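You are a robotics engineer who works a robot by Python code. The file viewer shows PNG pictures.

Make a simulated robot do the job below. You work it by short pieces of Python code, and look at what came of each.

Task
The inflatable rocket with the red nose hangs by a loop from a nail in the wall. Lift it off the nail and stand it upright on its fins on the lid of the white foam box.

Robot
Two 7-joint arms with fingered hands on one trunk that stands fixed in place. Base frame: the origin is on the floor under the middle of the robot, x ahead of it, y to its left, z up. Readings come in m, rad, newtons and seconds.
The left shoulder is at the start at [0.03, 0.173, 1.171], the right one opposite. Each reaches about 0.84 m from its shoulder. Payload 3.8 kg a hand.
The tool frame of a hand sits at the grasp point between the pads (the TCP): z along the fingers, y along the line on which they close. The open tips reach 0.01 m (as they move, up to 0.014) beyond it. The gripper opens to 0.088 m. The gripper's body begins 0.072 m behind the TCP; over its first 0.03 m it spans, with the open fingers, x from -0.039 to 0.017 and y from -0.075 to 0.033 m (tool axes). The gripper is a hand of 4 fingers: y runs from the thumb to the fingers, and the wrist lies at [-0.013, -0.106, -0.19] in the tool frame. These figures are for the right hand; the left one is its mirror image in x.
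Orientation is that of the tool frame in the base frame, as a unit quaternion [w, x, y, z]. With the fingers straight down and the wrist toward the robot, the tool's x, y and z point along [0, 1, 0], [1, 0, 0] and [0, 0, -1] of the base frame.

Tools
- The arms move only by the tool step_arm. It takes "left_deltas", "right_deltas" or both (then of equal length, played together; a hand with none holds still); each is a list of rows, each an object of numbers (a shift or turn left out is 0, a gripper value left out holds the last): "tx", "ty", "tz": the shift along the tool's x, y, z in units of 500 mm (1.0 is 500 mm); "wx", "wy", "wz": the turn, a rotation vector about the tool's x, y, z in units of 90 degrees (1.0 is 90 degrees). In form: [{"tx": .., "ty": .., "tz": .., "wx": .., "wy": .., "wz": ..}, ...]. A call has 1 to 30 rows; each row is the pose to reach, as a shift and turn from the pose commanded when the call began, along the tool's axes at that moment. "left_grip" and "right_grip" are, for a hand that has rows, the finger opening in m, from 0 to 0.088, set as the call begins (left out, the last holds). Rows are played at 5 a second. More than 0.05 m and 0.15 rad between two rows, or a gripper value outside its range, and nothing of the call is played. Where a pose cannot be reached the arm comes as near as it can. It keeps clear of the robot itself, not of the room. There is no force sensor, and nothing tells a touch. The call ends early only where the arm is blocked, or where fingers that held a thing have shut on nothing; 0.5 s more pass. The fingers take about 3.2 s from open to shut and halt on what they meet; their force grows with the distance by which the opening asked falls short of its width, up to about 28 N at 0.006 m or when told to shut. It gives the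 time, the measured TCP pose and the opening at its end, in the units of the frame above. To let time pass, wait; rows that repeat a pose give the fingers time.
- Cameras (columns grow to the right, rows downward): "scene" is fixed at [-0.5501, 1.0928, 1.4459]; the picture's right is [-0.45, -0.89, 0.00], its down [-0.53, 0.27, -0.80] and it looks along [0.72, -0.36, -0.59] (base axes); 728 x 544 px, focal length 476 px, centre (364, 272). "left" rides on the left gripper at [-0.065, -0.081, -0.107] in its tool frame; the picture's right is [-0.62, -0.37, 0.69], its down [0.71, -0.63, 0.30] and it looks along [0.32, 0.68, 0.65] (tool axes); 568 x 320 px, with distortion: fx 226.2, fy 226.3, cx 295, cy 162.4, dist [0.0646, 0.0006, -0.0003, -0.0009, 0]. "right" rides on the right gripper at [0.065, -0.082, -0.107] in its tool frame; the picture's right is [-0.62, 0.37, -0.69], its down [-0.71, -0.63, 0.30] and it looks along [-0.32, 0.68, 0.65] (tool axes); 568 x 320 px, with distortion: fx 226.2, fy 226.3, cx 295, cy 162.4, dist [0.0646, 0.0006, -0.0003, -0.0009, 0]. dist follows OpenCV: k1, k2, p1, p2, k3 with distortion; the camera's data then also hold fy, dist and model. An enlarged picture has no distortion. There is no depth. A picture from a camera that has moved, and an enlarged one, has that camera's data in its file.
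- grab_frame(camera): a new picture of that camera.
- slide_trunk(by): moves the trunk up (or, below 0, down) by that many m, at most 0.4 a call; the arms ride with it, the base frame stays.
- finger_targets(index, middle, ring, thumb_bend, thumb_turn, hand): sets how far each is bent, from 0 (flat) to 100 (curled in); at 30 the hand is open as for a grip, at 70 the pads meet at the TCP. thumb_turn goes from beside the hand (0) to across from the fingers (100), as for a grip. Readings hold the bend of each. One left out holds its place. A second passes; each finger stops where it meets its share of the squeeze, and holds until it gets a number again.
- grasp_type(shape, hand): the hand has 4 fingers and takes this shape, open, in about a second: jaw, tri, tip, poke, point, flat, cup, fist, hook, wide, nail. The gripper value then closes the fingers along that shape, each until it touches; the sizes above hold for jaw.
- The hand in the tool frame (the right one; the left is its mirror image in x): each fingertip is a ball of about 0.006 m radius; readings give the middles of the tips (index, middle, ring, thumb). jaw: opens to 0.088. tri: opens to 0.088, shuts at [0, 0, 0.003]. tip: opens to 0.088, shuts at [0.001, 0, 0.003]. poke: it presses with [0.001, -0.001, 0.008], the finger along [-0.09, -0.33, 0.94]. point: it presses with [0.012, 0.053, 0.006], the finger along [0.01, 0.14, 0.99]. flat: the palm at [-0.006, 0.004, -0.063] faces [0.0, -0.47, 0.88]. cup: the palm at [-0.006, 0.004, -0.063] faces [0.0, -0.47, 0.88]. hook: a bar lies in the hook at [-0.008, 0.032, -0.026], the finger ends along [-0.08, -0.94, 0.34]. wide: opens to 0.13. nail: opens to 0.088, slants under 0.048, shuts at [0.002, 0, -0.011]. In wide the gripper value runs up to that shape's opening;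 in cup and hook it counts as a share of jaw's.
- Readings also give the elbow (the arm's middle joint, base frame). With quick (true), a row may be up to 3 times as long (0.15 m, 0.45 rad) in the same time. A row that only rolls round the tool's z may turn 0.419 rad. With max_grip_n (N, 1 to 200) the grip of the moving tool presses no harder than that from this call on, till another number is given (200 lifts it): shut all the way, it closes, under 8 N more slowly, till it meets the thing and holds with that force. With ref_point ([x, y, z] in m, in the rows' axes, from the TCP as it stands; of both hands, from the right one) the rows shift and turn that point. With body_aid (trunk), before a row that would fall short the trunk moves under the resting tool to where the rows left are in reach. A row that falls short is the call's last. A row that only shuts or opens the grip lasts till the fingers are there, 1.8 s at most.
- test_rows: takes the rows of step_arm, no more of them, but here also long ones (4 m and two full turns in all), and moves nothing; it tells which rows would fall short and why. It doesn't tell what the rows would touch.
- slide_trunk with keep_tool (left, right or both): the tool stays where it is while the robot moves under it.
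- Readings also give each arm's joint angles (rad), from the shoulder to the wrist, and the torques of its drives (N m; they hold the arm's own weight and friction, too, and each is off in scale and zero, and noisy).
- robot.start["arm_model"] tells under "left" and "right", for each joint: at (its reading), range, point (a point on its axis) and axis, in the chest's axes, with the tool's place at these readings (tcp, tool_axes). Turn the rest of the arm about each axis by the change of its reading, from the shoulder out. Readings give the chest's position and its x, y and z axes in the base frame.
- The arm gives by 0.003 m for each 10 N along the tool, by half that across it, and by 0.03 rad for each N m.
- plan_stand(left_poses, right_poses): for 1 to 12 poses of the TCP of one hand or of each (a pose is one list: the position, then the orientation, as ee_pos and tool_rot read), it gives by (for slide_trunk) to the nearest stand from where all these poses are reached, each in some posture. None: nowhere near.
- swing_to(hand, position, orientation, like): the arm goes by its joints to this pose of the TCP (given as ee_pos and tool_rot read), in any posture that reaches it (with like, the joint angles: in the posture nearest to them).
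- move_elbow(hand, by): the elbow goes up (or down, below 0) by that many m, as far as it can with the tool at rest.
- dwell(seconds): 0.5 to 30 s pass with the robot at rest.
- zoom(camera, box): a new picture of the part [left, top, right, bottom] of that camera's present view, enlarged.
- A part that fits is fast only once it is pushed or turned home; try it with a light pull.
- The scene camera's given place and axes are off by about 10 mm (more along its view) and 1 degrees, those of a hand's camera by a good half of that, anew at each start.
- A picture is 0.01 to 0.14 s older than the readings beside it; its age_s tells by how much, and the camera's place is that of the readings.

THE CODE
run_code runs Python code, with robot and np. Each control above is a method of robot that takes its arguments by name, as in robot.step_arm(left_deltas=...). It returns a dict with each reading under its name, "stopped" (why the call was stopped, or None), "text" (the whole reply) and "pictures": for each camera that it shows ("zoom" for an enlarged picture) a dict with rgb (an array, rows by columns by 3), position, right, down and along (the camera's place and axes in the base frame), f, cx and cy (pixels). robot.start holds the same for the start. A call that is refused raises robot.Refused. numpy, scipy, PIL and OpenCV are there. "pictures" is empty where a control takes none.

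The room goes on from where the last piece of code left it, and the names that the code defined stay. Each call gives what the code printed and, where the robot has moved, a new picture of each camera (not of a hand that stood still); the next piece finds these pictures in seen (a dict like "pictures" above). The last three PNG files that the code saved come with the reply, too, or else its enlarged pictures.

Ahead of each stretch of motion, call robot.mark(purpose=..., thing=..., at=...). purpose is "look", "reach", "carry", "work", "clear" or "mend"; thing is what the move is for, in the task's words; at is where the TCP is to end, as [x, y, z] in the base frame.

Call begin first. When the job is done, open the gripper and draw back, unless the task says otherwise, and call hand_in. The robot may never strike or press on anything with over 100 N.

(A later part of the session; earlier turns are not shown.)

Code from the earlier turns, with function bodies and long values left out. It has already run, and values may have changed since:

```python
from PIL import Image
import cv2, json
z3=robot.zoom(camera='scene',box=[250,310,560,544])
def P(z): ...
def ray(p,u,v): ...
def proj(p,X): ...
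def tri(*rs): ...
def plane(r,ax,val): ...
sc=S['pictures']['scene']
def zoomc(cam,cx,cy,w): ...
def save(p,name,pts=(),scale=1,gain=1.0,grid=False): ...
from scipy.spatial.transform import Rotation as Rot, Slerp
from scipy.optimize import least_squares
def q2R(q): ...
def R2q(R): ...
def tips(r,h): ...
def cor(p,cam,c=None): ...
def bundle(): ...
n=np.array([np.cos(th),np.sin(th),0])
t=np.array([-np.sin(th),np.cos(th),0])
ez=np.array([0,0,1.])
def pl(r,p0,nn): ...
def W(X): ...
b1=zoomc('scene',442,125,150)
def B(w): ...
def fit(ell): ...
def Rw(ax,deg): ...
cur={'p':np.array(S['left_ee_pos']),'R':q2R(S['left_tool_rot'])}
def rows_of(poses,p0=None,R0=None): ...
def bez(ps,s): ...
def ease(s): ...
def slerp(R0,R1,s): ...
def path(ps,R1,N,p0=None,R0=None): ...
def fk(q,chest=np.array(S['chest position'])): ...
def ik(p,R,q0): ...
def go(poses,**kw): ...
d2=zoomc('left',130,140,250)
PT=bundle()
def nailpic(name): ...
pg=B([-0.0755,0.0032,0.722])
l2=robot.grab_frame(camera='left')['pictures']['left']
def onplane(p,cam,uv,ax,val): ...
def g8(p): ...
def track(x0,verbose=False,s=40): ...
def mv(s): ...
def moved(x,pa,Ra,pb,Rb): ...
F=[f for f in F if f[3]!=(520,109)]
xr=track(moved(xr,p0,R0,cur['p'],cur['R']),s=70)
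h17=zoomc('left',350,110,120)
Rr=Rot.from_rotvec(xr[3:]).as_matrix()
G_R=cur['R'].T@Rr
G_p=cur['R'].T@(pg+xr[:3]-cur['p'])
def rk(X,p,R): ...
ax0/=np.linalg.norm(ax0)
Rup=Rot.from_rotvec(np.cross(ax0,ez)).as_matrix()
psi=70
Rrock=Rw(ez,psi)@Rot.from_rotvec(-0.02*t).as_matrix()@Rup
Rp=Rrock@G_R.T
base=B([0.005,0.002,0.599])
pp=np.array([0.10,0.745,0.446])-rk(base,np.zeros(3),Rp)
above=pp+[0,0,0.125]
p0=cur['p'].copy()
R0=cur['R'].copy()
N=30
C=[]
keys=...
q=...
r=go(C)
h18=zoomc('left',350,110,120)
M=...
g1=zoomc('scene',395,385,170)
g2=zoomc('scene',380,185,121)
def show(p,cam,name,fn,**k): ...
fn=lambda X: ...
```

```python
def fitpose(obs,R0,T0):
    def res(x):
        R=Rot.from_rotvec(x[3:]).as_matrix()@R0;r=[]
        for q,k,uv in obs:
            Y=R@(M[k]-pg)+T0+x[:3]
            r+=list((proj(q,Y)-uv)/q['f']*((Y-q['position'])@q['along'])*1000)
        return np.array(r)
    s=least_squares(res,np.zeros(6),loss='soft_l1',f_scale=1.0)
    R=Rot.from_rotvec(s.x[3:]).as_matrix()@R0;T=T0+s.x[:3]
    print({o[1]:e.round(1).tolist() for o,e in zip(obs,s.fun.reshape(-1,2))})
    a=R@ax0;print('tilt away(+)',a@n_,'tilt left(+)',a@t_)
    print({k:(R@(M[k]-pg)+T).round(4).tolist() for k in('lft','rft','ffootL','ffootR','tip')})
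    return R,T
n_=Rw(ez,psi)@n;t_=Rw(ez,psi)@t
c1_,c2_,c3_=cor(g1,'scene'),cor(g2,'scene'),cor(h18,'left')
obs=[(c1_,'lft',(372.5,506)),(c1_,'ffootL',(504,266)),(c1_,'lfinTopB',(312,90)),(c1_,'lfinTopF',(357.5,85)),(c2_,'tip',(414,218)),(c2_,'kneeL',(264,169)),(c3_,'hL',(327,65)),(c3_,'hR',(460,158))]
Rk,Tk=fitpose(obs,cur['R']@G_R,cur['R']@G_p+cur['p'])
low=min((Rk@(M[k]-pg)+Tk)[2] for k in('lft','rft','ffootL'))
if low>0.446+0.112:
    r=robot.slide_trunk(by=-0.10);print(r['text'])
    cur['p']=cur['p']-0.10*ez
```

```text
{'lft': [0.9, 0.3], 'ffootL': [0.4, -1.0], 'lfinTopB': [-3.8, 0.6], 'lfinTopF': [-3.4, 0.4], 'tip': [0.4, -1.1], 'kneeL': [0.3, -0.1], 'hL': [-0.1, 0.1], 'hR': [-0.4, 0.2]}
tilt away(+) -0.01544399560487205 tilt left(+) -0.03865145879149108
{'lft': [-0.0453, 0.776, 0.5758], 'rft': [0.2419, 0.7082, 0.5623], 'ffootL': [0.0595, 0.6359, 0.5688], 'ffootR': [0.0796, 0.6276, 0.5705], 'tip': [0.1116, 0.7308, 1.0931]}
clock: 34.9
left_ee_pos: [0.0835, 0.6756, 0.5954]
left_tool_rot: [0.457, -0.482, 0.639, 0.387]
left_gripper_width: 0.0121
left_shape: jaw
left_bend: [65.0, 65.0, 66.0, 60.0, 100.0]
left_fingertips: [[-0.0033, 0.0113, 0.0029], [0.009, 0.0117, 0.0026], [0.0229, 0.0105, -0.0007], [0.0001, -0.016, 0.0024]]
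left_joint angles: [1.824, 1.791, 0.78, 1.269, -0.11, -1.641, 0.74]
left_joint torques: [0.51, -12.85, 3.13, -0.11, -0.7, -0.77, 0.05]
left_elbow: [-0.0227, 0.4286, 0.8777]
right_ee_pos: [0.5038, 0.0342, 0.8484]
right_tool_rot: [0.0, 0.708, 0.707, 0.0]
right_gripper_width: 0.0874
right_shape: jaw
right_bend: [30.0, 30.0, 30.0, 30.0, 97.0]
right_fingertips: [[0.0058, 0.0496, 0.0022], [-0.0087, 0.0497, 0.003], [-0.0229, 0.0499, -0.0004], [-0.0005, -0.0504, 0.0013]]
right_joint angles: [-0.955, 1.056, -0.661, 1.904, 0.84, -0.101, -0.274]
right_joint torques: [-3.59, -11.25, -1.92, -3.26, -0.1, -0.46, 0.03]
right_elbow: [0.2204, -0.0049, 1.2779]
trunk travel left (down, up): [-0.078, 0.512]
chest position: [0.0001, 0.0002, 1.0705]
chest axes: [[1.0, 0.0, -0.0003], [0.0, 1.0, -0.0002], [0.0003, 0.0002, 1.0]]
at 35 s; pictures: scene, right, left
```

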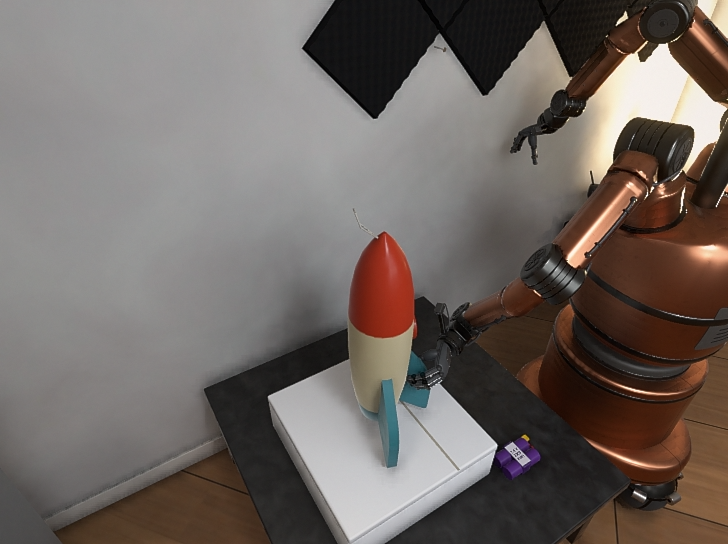

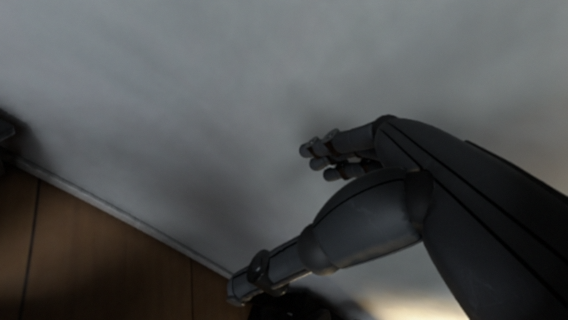

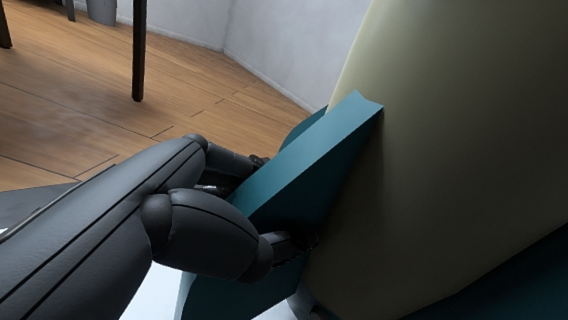

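```python
g4=zoomc('scene',395,415,170);g5=zoomc('scene',380,240,121);h19=zoomc('left',350,110,120)
fn=lambda X:Rk@(X-pg)+Tk-0.099*ez
show(g4,'scene','g1.png',fn,gain=1.3,scale=2);show(g5,'scene','g2.png',fn);show(h19,'left','g3.png',fn,gain=1.5)
```

```text
g1.png {'lft': [366.0, 492.0], 'ffootL': [491.0, 250.0], 'ffootR': [485.0, 217.0], 'lfinTopB': [299.0, 108.0], 'lfinTopF': [343.0, 103.0], 'rft': [239.0, 82.0]}
g2.png {'tip': [405.0, 186.0], 'kneeL': [265.0, 153.0]}
g3.png {'ffL': [340.0, 44.0], 'lfinTopB': [448.0, 67.0], 'lfinTopF': [364.0, 33.0], 'hL': [342.0, 59.0], 'hR': [474.0, 152.0]}
at 35 s; pictures: g1.png, g2.png, g3.png
```

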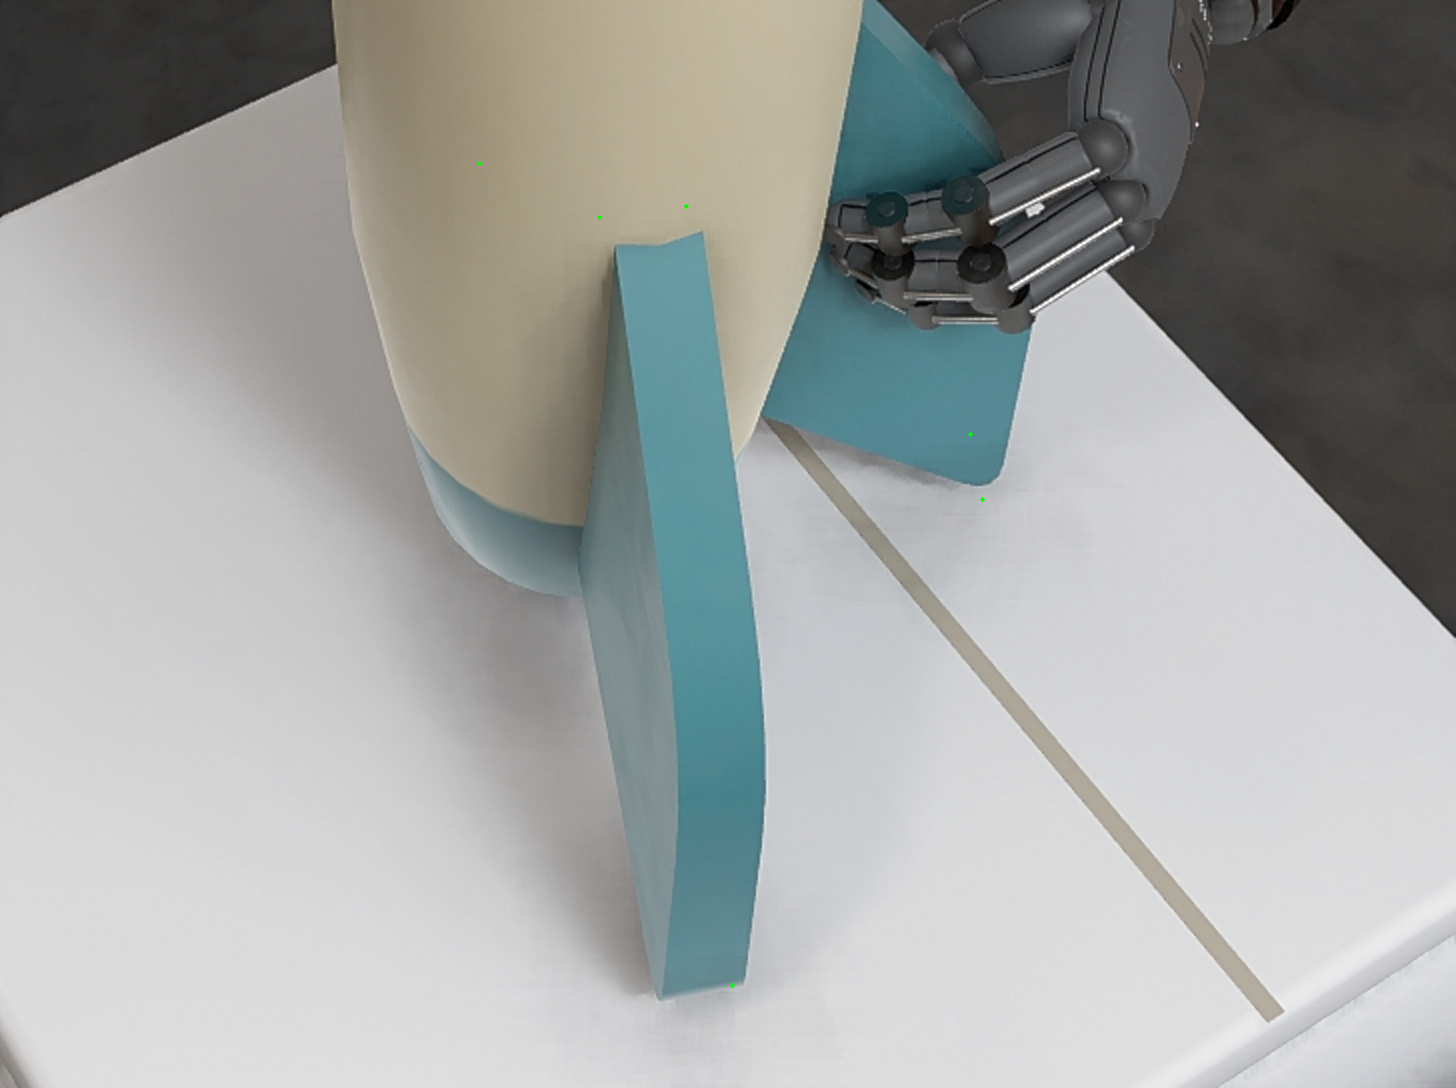

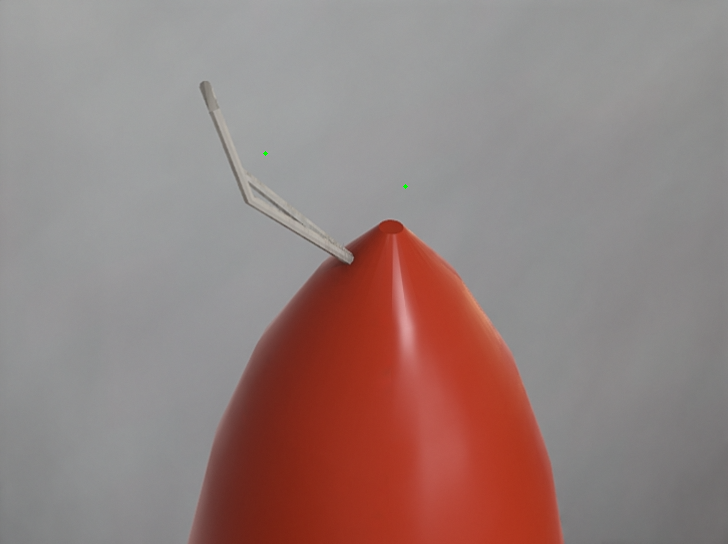

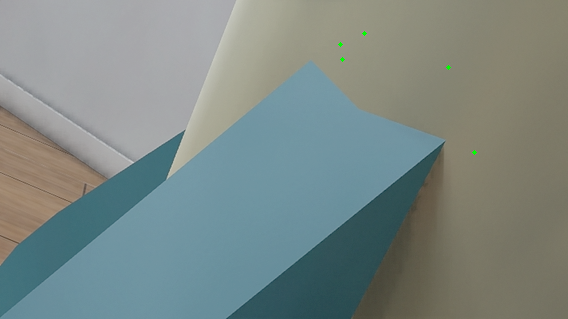

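```python
c1_,c2_,c3_=cor(g4,'scene'),cor(g5,'scene'),cor(h19,'left')
obs=[(c1_,'lft',(371.5,492)),(c1_,'ffootL',(492,242.5)),(c2_,'tip',(391,227)),(c2_,'kneeL',(249,201)),(c3_,'hL',(311,61)),(c3_,'hR',(445,141))]
Rk,Tk=fitpose(obs,Rk,Tk-0.099*ez)
print('yaw',np.degrees(np.arctan2((Rk@n)[1],(Rk@n)[0])))
# lid height: tape seen by the hand camera against its scene line
for zz in (0.440,0.446,0.452):
    a,b=[plane(ray(cor(P(z3),'scene'),*uv),2,zz) for uv in [(261,100),(489,372)]]
    u=(b-a)/np.linalg.norm(b-a)
    print(zz,[round(float(np.cross(u,plane(ray(cor(p,'left'),*uv),2,zz)-a)[2]),4) for p,uv in [(d2,(5,223.8)),(d2,(190,228.7)),(l2,(5,159)),(l2,(100,162.5))]])
print(robot.test_rows(left_deltas=rows_of([(cur['p']-0.03*ez,cur['R']),(cur['p']-0.1*n_+0.02*ez,cur['R'])]))['text'])
```

```text
{'lft': [-0.2, 0.6], 'ffootL': [0.8, -0.2], 'tip': [0.4, 0.1], 'kneeL': [0.0, 0.1], 'hL': [0.9, 0.1], 'hR': [0.3, 0.1]}
tilt away(+) 0.006938832554875108 tilt left(+) 0.005102062789511267
{'lft': [-0.0423, 0.771, 0.4678], 'rft': [0.2457, 0.7051, 0.4672], 'ffootL': [0.0637, 0.6316, 0.4693], 'ffootR': [0.0837, 0.6235, 0.472], 'tip': [0.0956, 0.7436, 0.9918]}
yaw 77.17426989314706
0.44 [-0.0155, -0.0169, -0.019, -0.0202]
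0.446 [-0.0056, -0.007, -0.0087, -0.0098]
0.452 [0.0042, 0.0029, 0.0016, 0.0005]
every row is in reach
left fingertips at the last pose, as now bent (base frame): [[0.049, 0.584, 0.619], [0.047, 0.581, 0.607], [0.046, 0.574, 0.594], [0.075, 0.576, 0.614]]
at 35 s; pictures: scene
```

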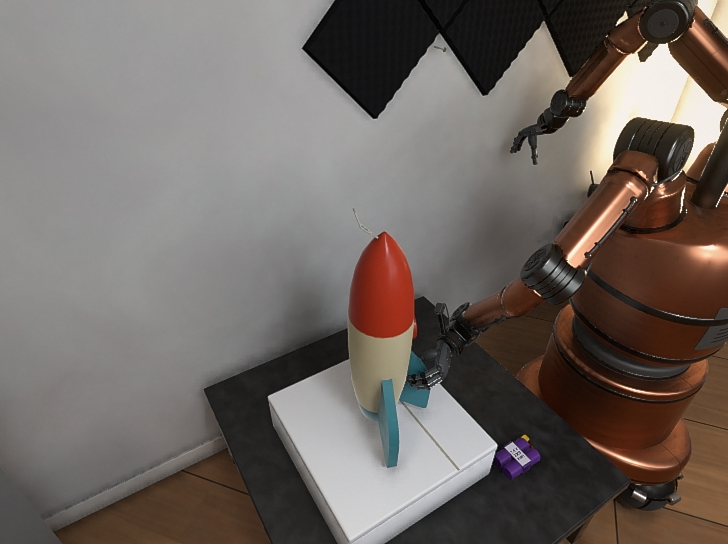

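```python
r=go(path([cur['p']-0.022*ez],Rot.from_rotvec(-0.008*t_).as_matrix()@cur['R'],10))
REF=[(g4,'scene',(395,415,170),'lft',(371,492),12),(g4,'scene',(395,415,170),'ffootL',(492,242),14),(g5,'scene',(380,240,121),'tip',(391,227),18),(g5,'scene',(380,240,121),'kneeL',(249,201),18),(h19,'left',(350,110,120),'hL',(311,61),20),(h19,'left',(350,110,120),'hR',(445,141),20)]
def track2(R0,T0,hand=True,ss=35):
    cache={};obs=[]
    for p,cam,za,k,uv,h in REF:
        if cam=='left' and not hand: continue
        if (cam,za) not in cache: cache[(cam,za)]=zoomc(cam,*za)
        q=cache[(cam,za)];g=proj(cor(q,cam),R0@(M[k]-pg)+T0)
        T=p['rgb'][uv[1]-h:uv[1]+h+1,uv[0]-h:uv[0]+h+1].astype(np.float32)
        xa=max(0,int(g[0])-h-ss);y0=max(0,int(g[1])-h-ss)
        I=q['rgb'][y0:int(g[1])+h+ss,xa:int(g[0])+h+ss].astype(np.float32)
        Mm=cv2.matchTemplate(I,T,cv2.TM_CCOEFF_NORMED);_,m,_,(i,j)=cv2.minMaxLoc(Mm)
        print(k,round(m,2),(xa+i+h,y0+j+h),end='; ')
        obs.append((cor(q,cam),k,(xa+i+h,y0+j+h)))
    print()
    return fitpose(obs,R0,T0),list(cache.values())
(Rk,Tk),pics=track2(Rk,Tk-0.021*ez)
save(pics[0],'g1.png',gain=1.2,scale=2)
```

```text
stopped None pos [0.0825, 0.6758, 0.5777] err [-0.0004  0.0004  0.0038] rot err [ 0.0093  0.0029 -0.0002] w 0.0121
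q [1.784, 1.85, 0.771, 1.143, -0.124, -1.6, 0.775] tq [0.48, -6.4, 1.13, 1.8, 0.87, 1.55, -0.39] chest [0.0008, -0.0005, 1.0713] bend [65.0, 65.0, 66.0, 60.0, 100.0] tips [[-0.0048, 0.0117, 0.0029], [0.009, 0.0117, 0.0026], [0.0229, 0.0105, -0.0007], [-0.0011, -0.0158, 0.0018]]
lft 0.96 (368, 511); ffootL 0.99 (490, 262); tip 1.0 (386, 267); kneeL 0.94 (246, 242); hL 0.99 (331, 54); hR 0.79 (460, 138); 
{'lft': [-0.0, 0.1], 'ffootL': [0.1, -0.0], 'tip': [0.3, 0.1], 'kneeL': [-0.2, -0.0], 'hL': [0.1, 0.2], 'hR': [0.2, -0.1]}
tilt away(+) 0.005569674076808285 tilt left(+) -0.004779717459769469
{'lft': [-0.0425, 0.7722, 0.4523], 'rft': [0.2454, 0.7056, 0.4487], 'ffootL': [0.0631, 0.6326, 0.4523], 'ffootR': [0.0832, 0.6245, 0.4547], 'tip': [0.1001, 0.7426, 0.9749]}
at 37 s; pictures: scene, left, g1.png
```

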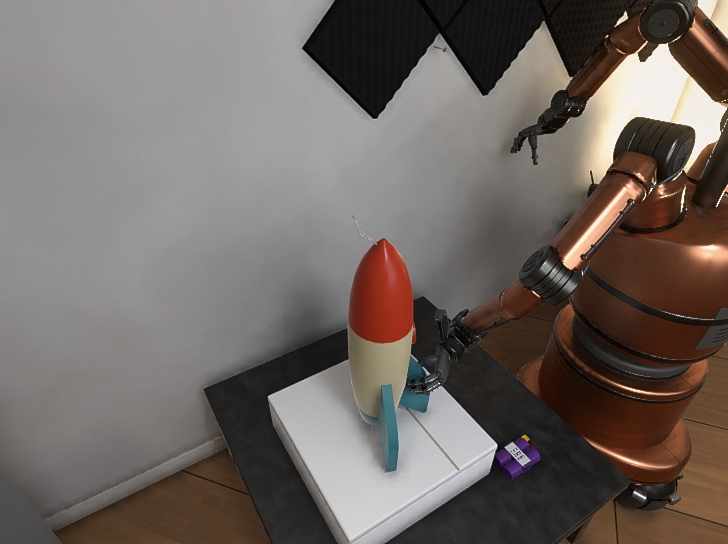

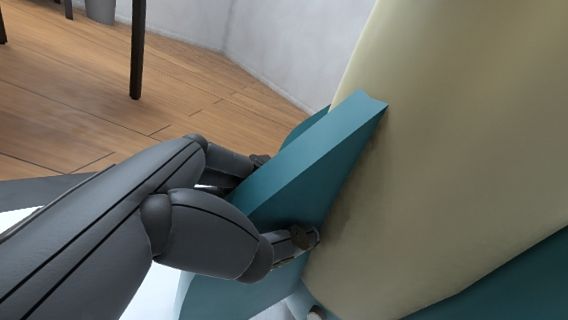

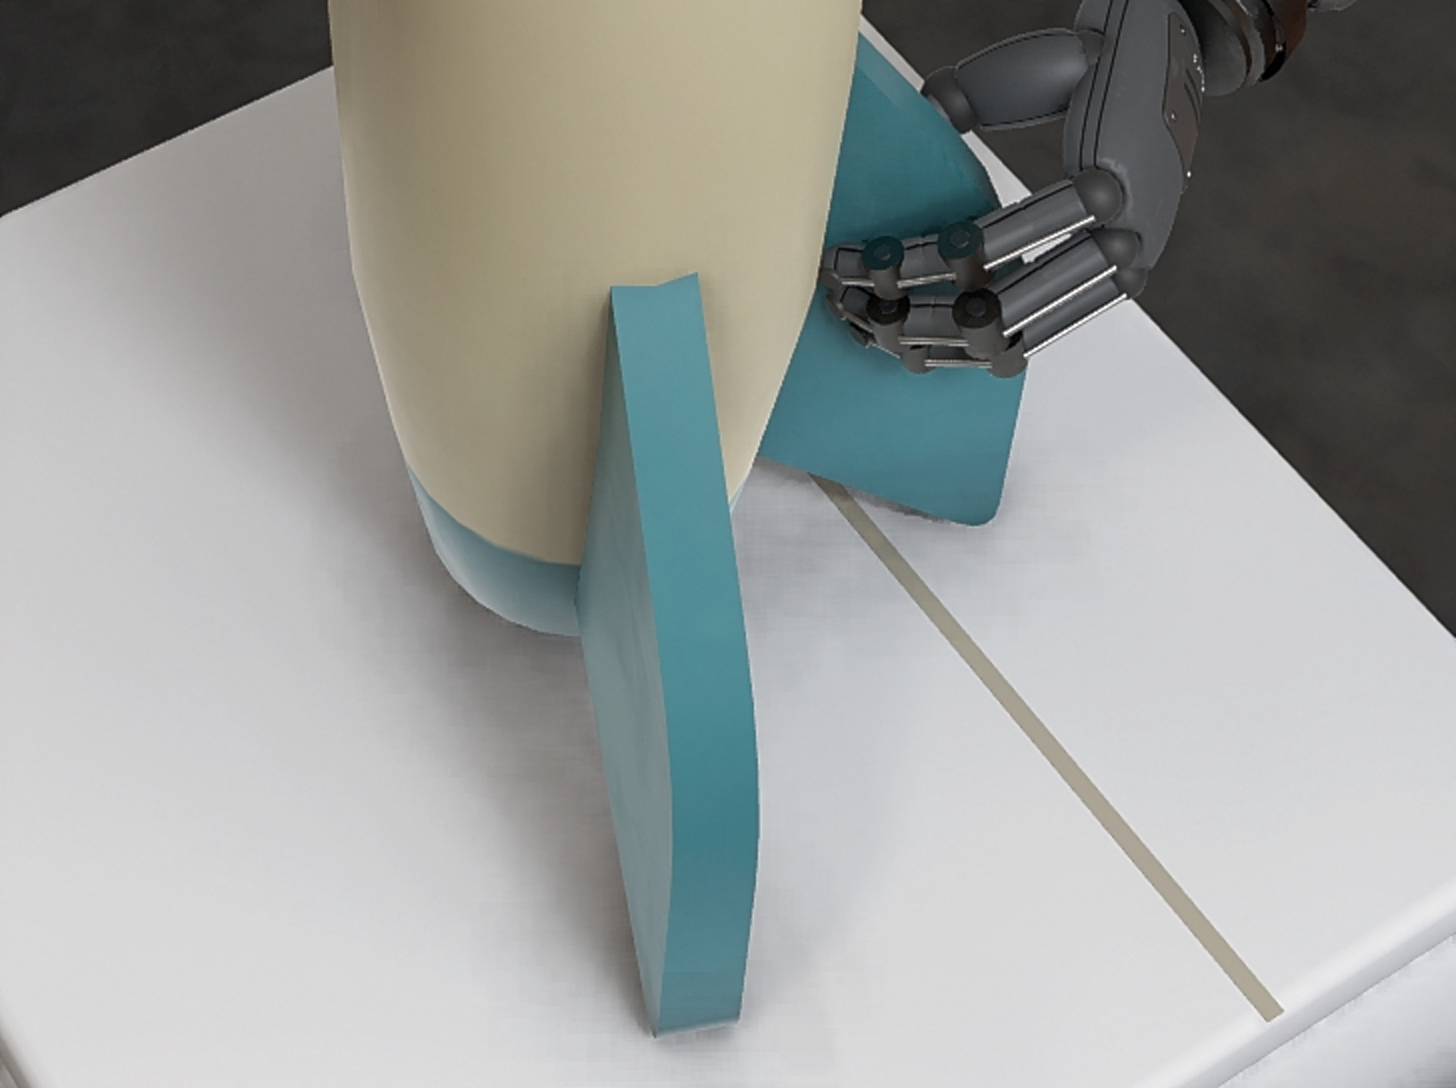

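```python
back=cur['p']-0.12*n_+0.07*ez
robot.mark(purpose='clear',thing='inflatable rocket',at=back.tolist())
r=go(path([cur['p']+0.0028*ez],cur['R'],2))
(Rk,Tk),pics=track2(Rk,Tk)
if (Rk@ax0)@n_<0.012:
    r=go([(cur['p'],cur['R'])],left_grip=0.055)
    (Rk,Tk),pics=track2(Rk,Tk)
save(pics[0],'g1.png',gain=1.2,scale=2)
```

```text
stopped None pos [0.0827, 0.6756, 0.5781] err [-0.0002  0.0002  0.0014] rot err [0.0052 0.0017 0.0022] w 0.0121
q [1.785, 1.845, 0.771, 1.154, -0.122, -1.602, 0.773] tq [0.09, -8.32, 1.69, 1.31, 0.34, 0.9, -0.25] chest [0.0008, -0.0001, 1.0712] bend [65.0, 65.0, 66.0, 60.0, 100.0] tips [[-0.0048, 0.0117, 0.0029], [0.009, 0.0117, 0.0026], [0.0229, 0.0105, -0.0007], [-0.0011, -0.0158, 0.0018]]
lft 0.96 (369, 510); ffootL 0.99 (490, 262); tip 0.99 (387, 267); kneeL 0.96 (246, 241); hL 0.99 (328, 57); hR 0.98 (464, 137); 
{'lft': [-0.2, 0.4], 'ffootL': [0.5, -0.2], 'tip': [0.2, -0.1], 'kneeL': [0.1, 0.2], 'hL': [0.6, -0.0], 'hR': [0.2, 0.2]}
tilt away(+) 0.005835871754140306 tilt left(+) -0.004918099475004494
{'lft': [-0.0425, 0.7718, 0.4523], 'rft': [0.2454, 0.7052, 0.4486], 'ffootL': [0.0631, 0.6322, 0.4523], 'ffootR': [0.0832, 0.624, 0.4547], 'tip': [0.1002, 0.7423, 0.9748]}
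stopped None pos [0.0828, 0.6746, 0.5752] err [-0.0001 -0.0008 -0.0015] rot err [-0.0003 -0.0011 -0.0002] w 0.0552
q [1.784, 1.85, 0.771, 1.147, -0.12, -1.597, 0.775] tq [0.82, -12.58, 2.75, 0.11, -0.43, -0.66, -0.08] chest [0.0008, 0.0002, 1.0706] bend [44.0, 45.0, 45.0, 45.0, 99.0] tips [[-0.0048, 0.0336, 0.0036], [0.0091, 0.0326, 0.0036], [0.0236, 0.0326, 0.0002], [0.0004, -0.0349, 0.0018]]
lft 0.97 (370, 509); ffootL 0.97 (491, 259); tip 0.99 (376, 266); kneeL 0.97 (235, 242); hL 0.98 (350, 24); hR 0.98 (490, 102); 
{'lft': [-0.0, 0.2], 'ffootL': [-0.1, -0.3], 'tip': [0.2, -0.1], 'kneeL': [-0.2, -0.0], 'hL': [0.2, 0.0], 'hR': [-0.4, 0.0]}
tilt away(+) 0.012875932064926711 tilt left(+) -0.002932145936271452
{'lft': [-0.0427, 0.7713, 0.4536], 'rft': [0.2454, 0.706, 0.4506], 'ffootL': [0.0635, 0.6321, 0.4547], 'ffootR': [0.0836, 0.6241, 0.4572], 'tip': [0.1, 0.7462, 0.9765]}
at 39 s; pictures: scene, left, g1.png
```

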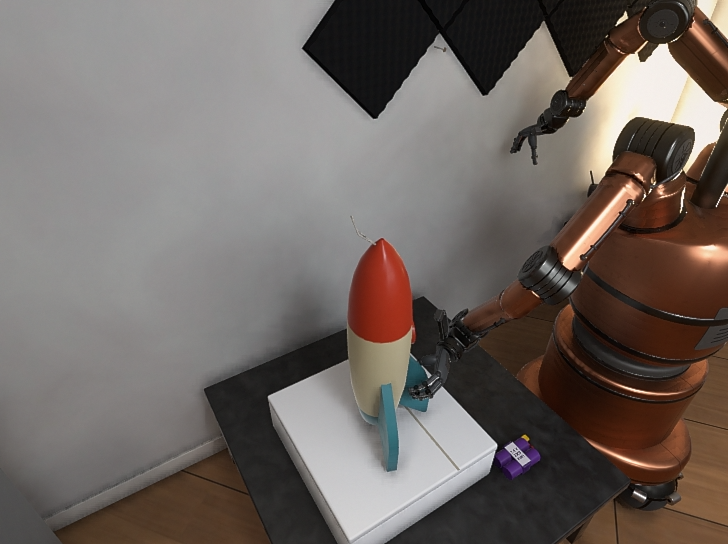

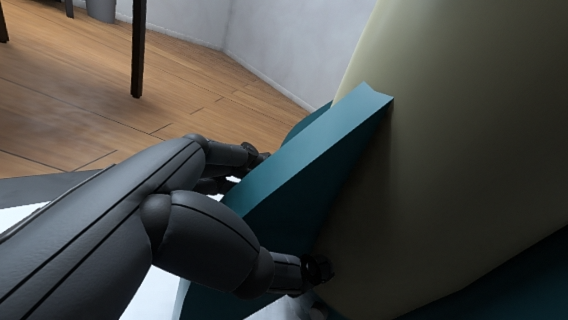

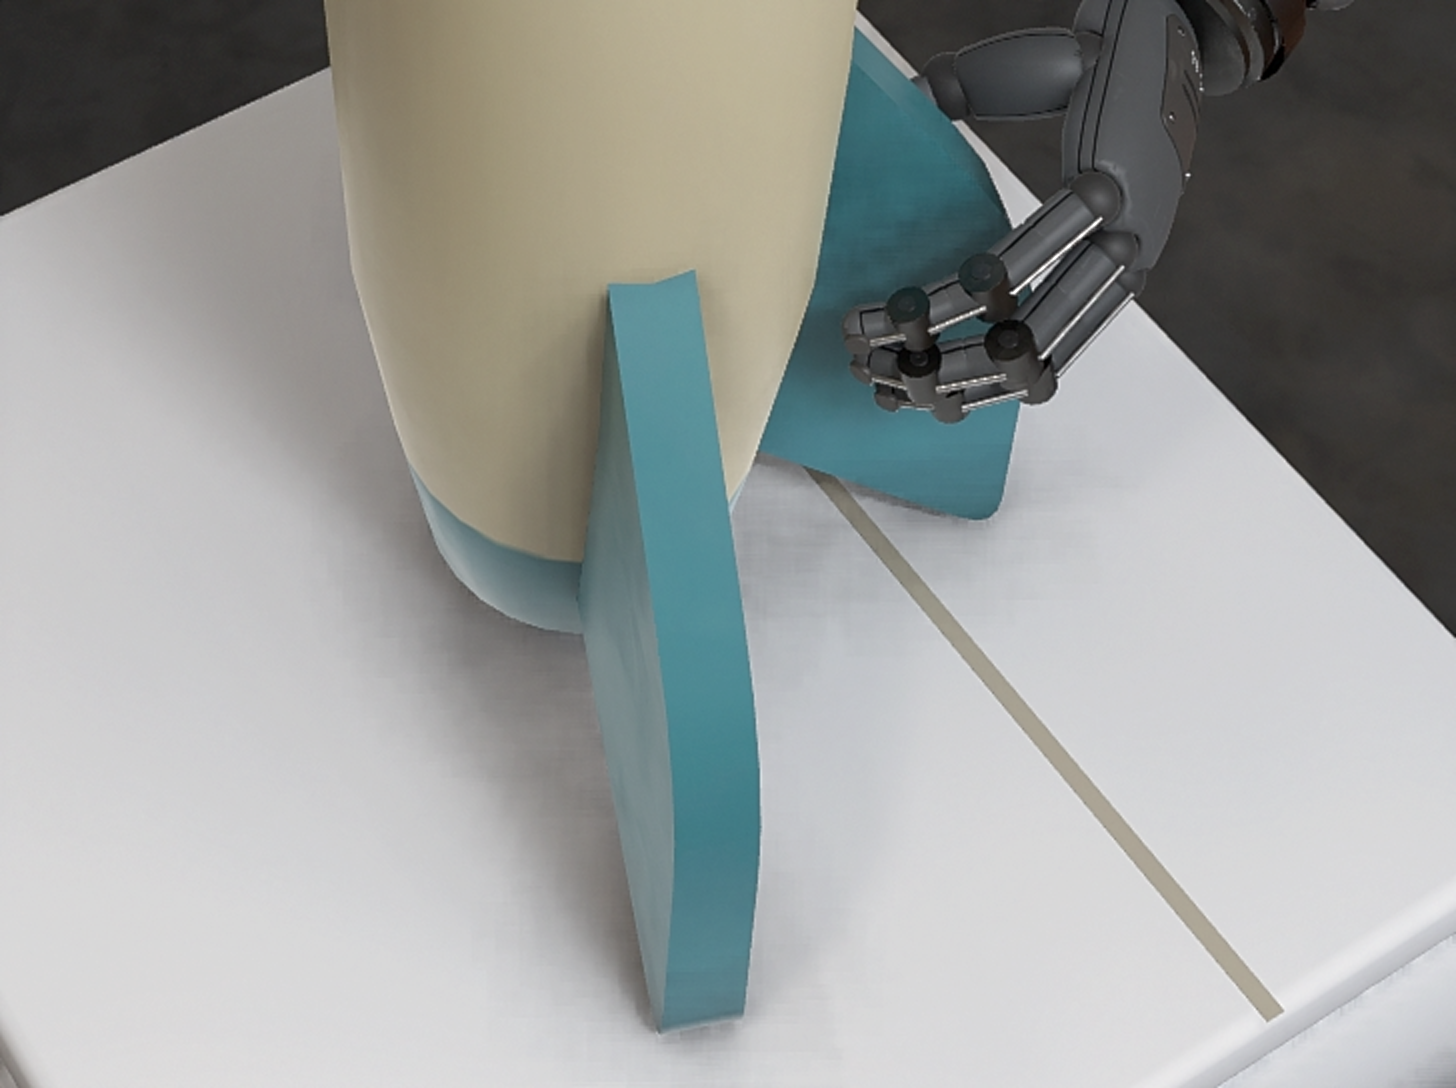

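```python
p0=cur['p'].copy()
D=path([p0-0.06*n_,p0-0.11*n_+0.015*ez,back],cur['R'],11)
tx=robot.test_rows(left_deltas=rows_of(D))['text'];print(tx)
if tx.startswith('every'):
    r=go(D,left_grip=0.08)
    k1=zoomc('scene',380,240,121)
    robot.dwell(seconds=2)
    k2=zoomc('scene',380,240,121)
    Image.fromarray(np.dstack([g8(pics[1]),g8(k1),g8(k2)])).save('o1.png')
    sf=robot.grab_frame(camera='scene')['pictures']['scene']
    Image.fromarray(np.dstack([g8(sc),g8(sf),g8(sf)])).save('o2.png')
    save(zoomc('scene',395,415,170),'g1.png',gain=1.2)
```

```text
every row is in reach
left fingertips at the last pose, as now bent (base frame): [[0.023, 0.571, 0.649], [0.022, 0.567, 0.636], [0.02, 0.56, 0.623], [0.089, 0.552, 0.641]]
stopped None pos [0.0556, 0.559, 0.6433] err [ 0.0016  0.0001 -0.0006] rot err [-0.0003 -0.0011 -0.0002] w 0.0808
q [2.077, 1.803, 0.726, 1.801, -0.326, -2.011, 0.665] tq [1.26, -9.81, 2.69, 2.06, -0.49, -0.62, -0.04] chest [0.0002, 0.0005, 1.0712] bend [33.0, 34.0, 34.0, 33.0, 98.0] tips [[-0.0046, 0.0461, 0.0032], [0.0085, 0.0449, 0.0036], [0.0232, 0.0461, -0.0007], [0.0001, -0.0467, 0.0014]]
at 44 s; pictures: scene, left, o1.png, o2.png, g1.png
```

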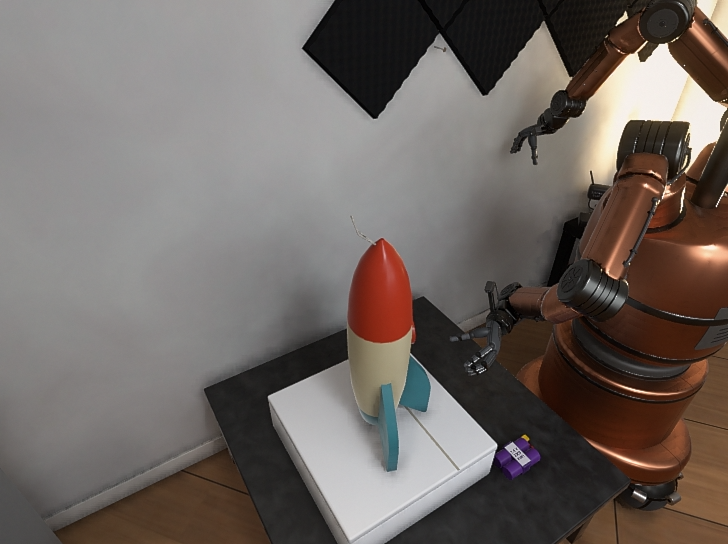

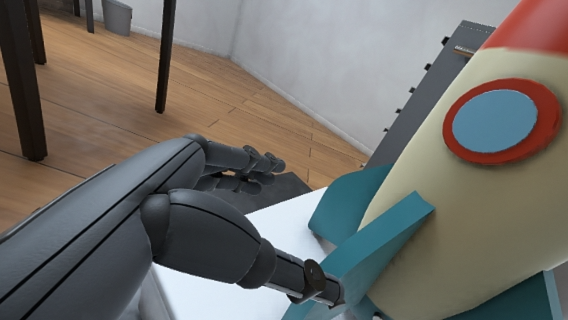

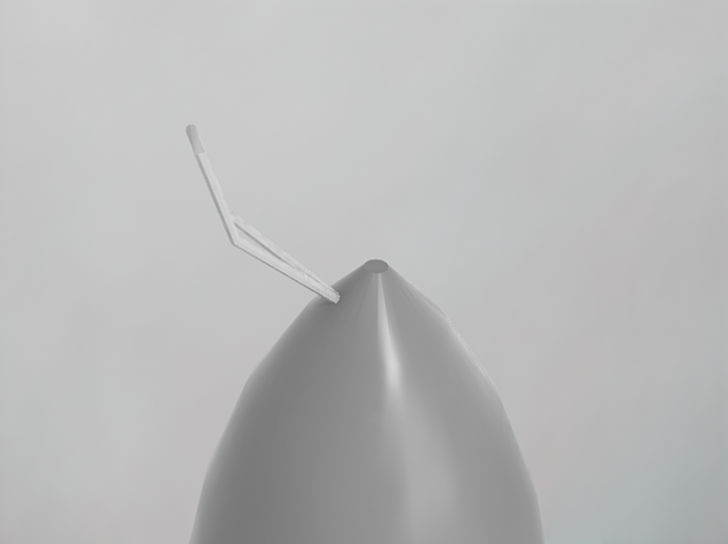

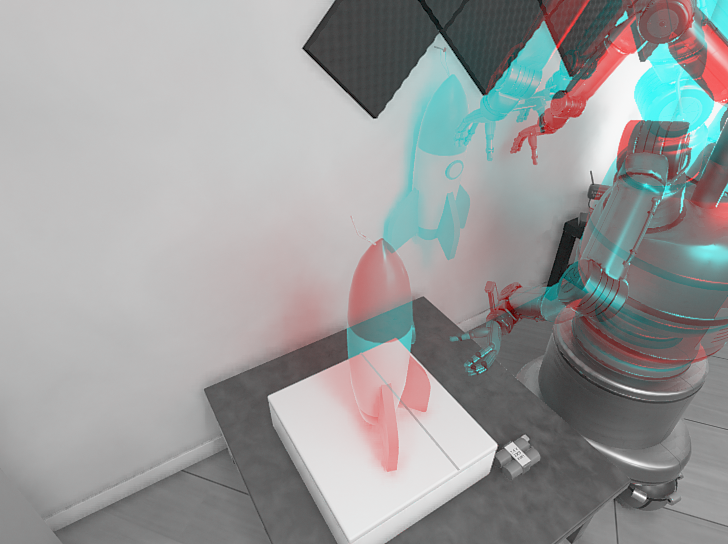

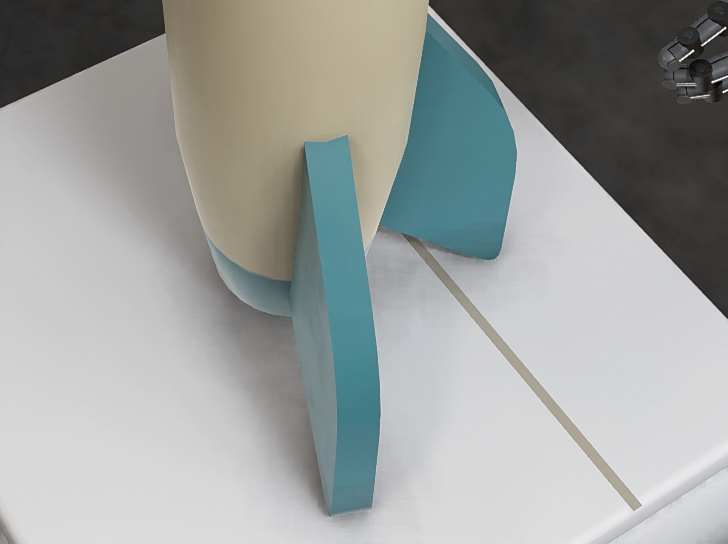

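Request:
hand_in()

```text
Handed in.
```

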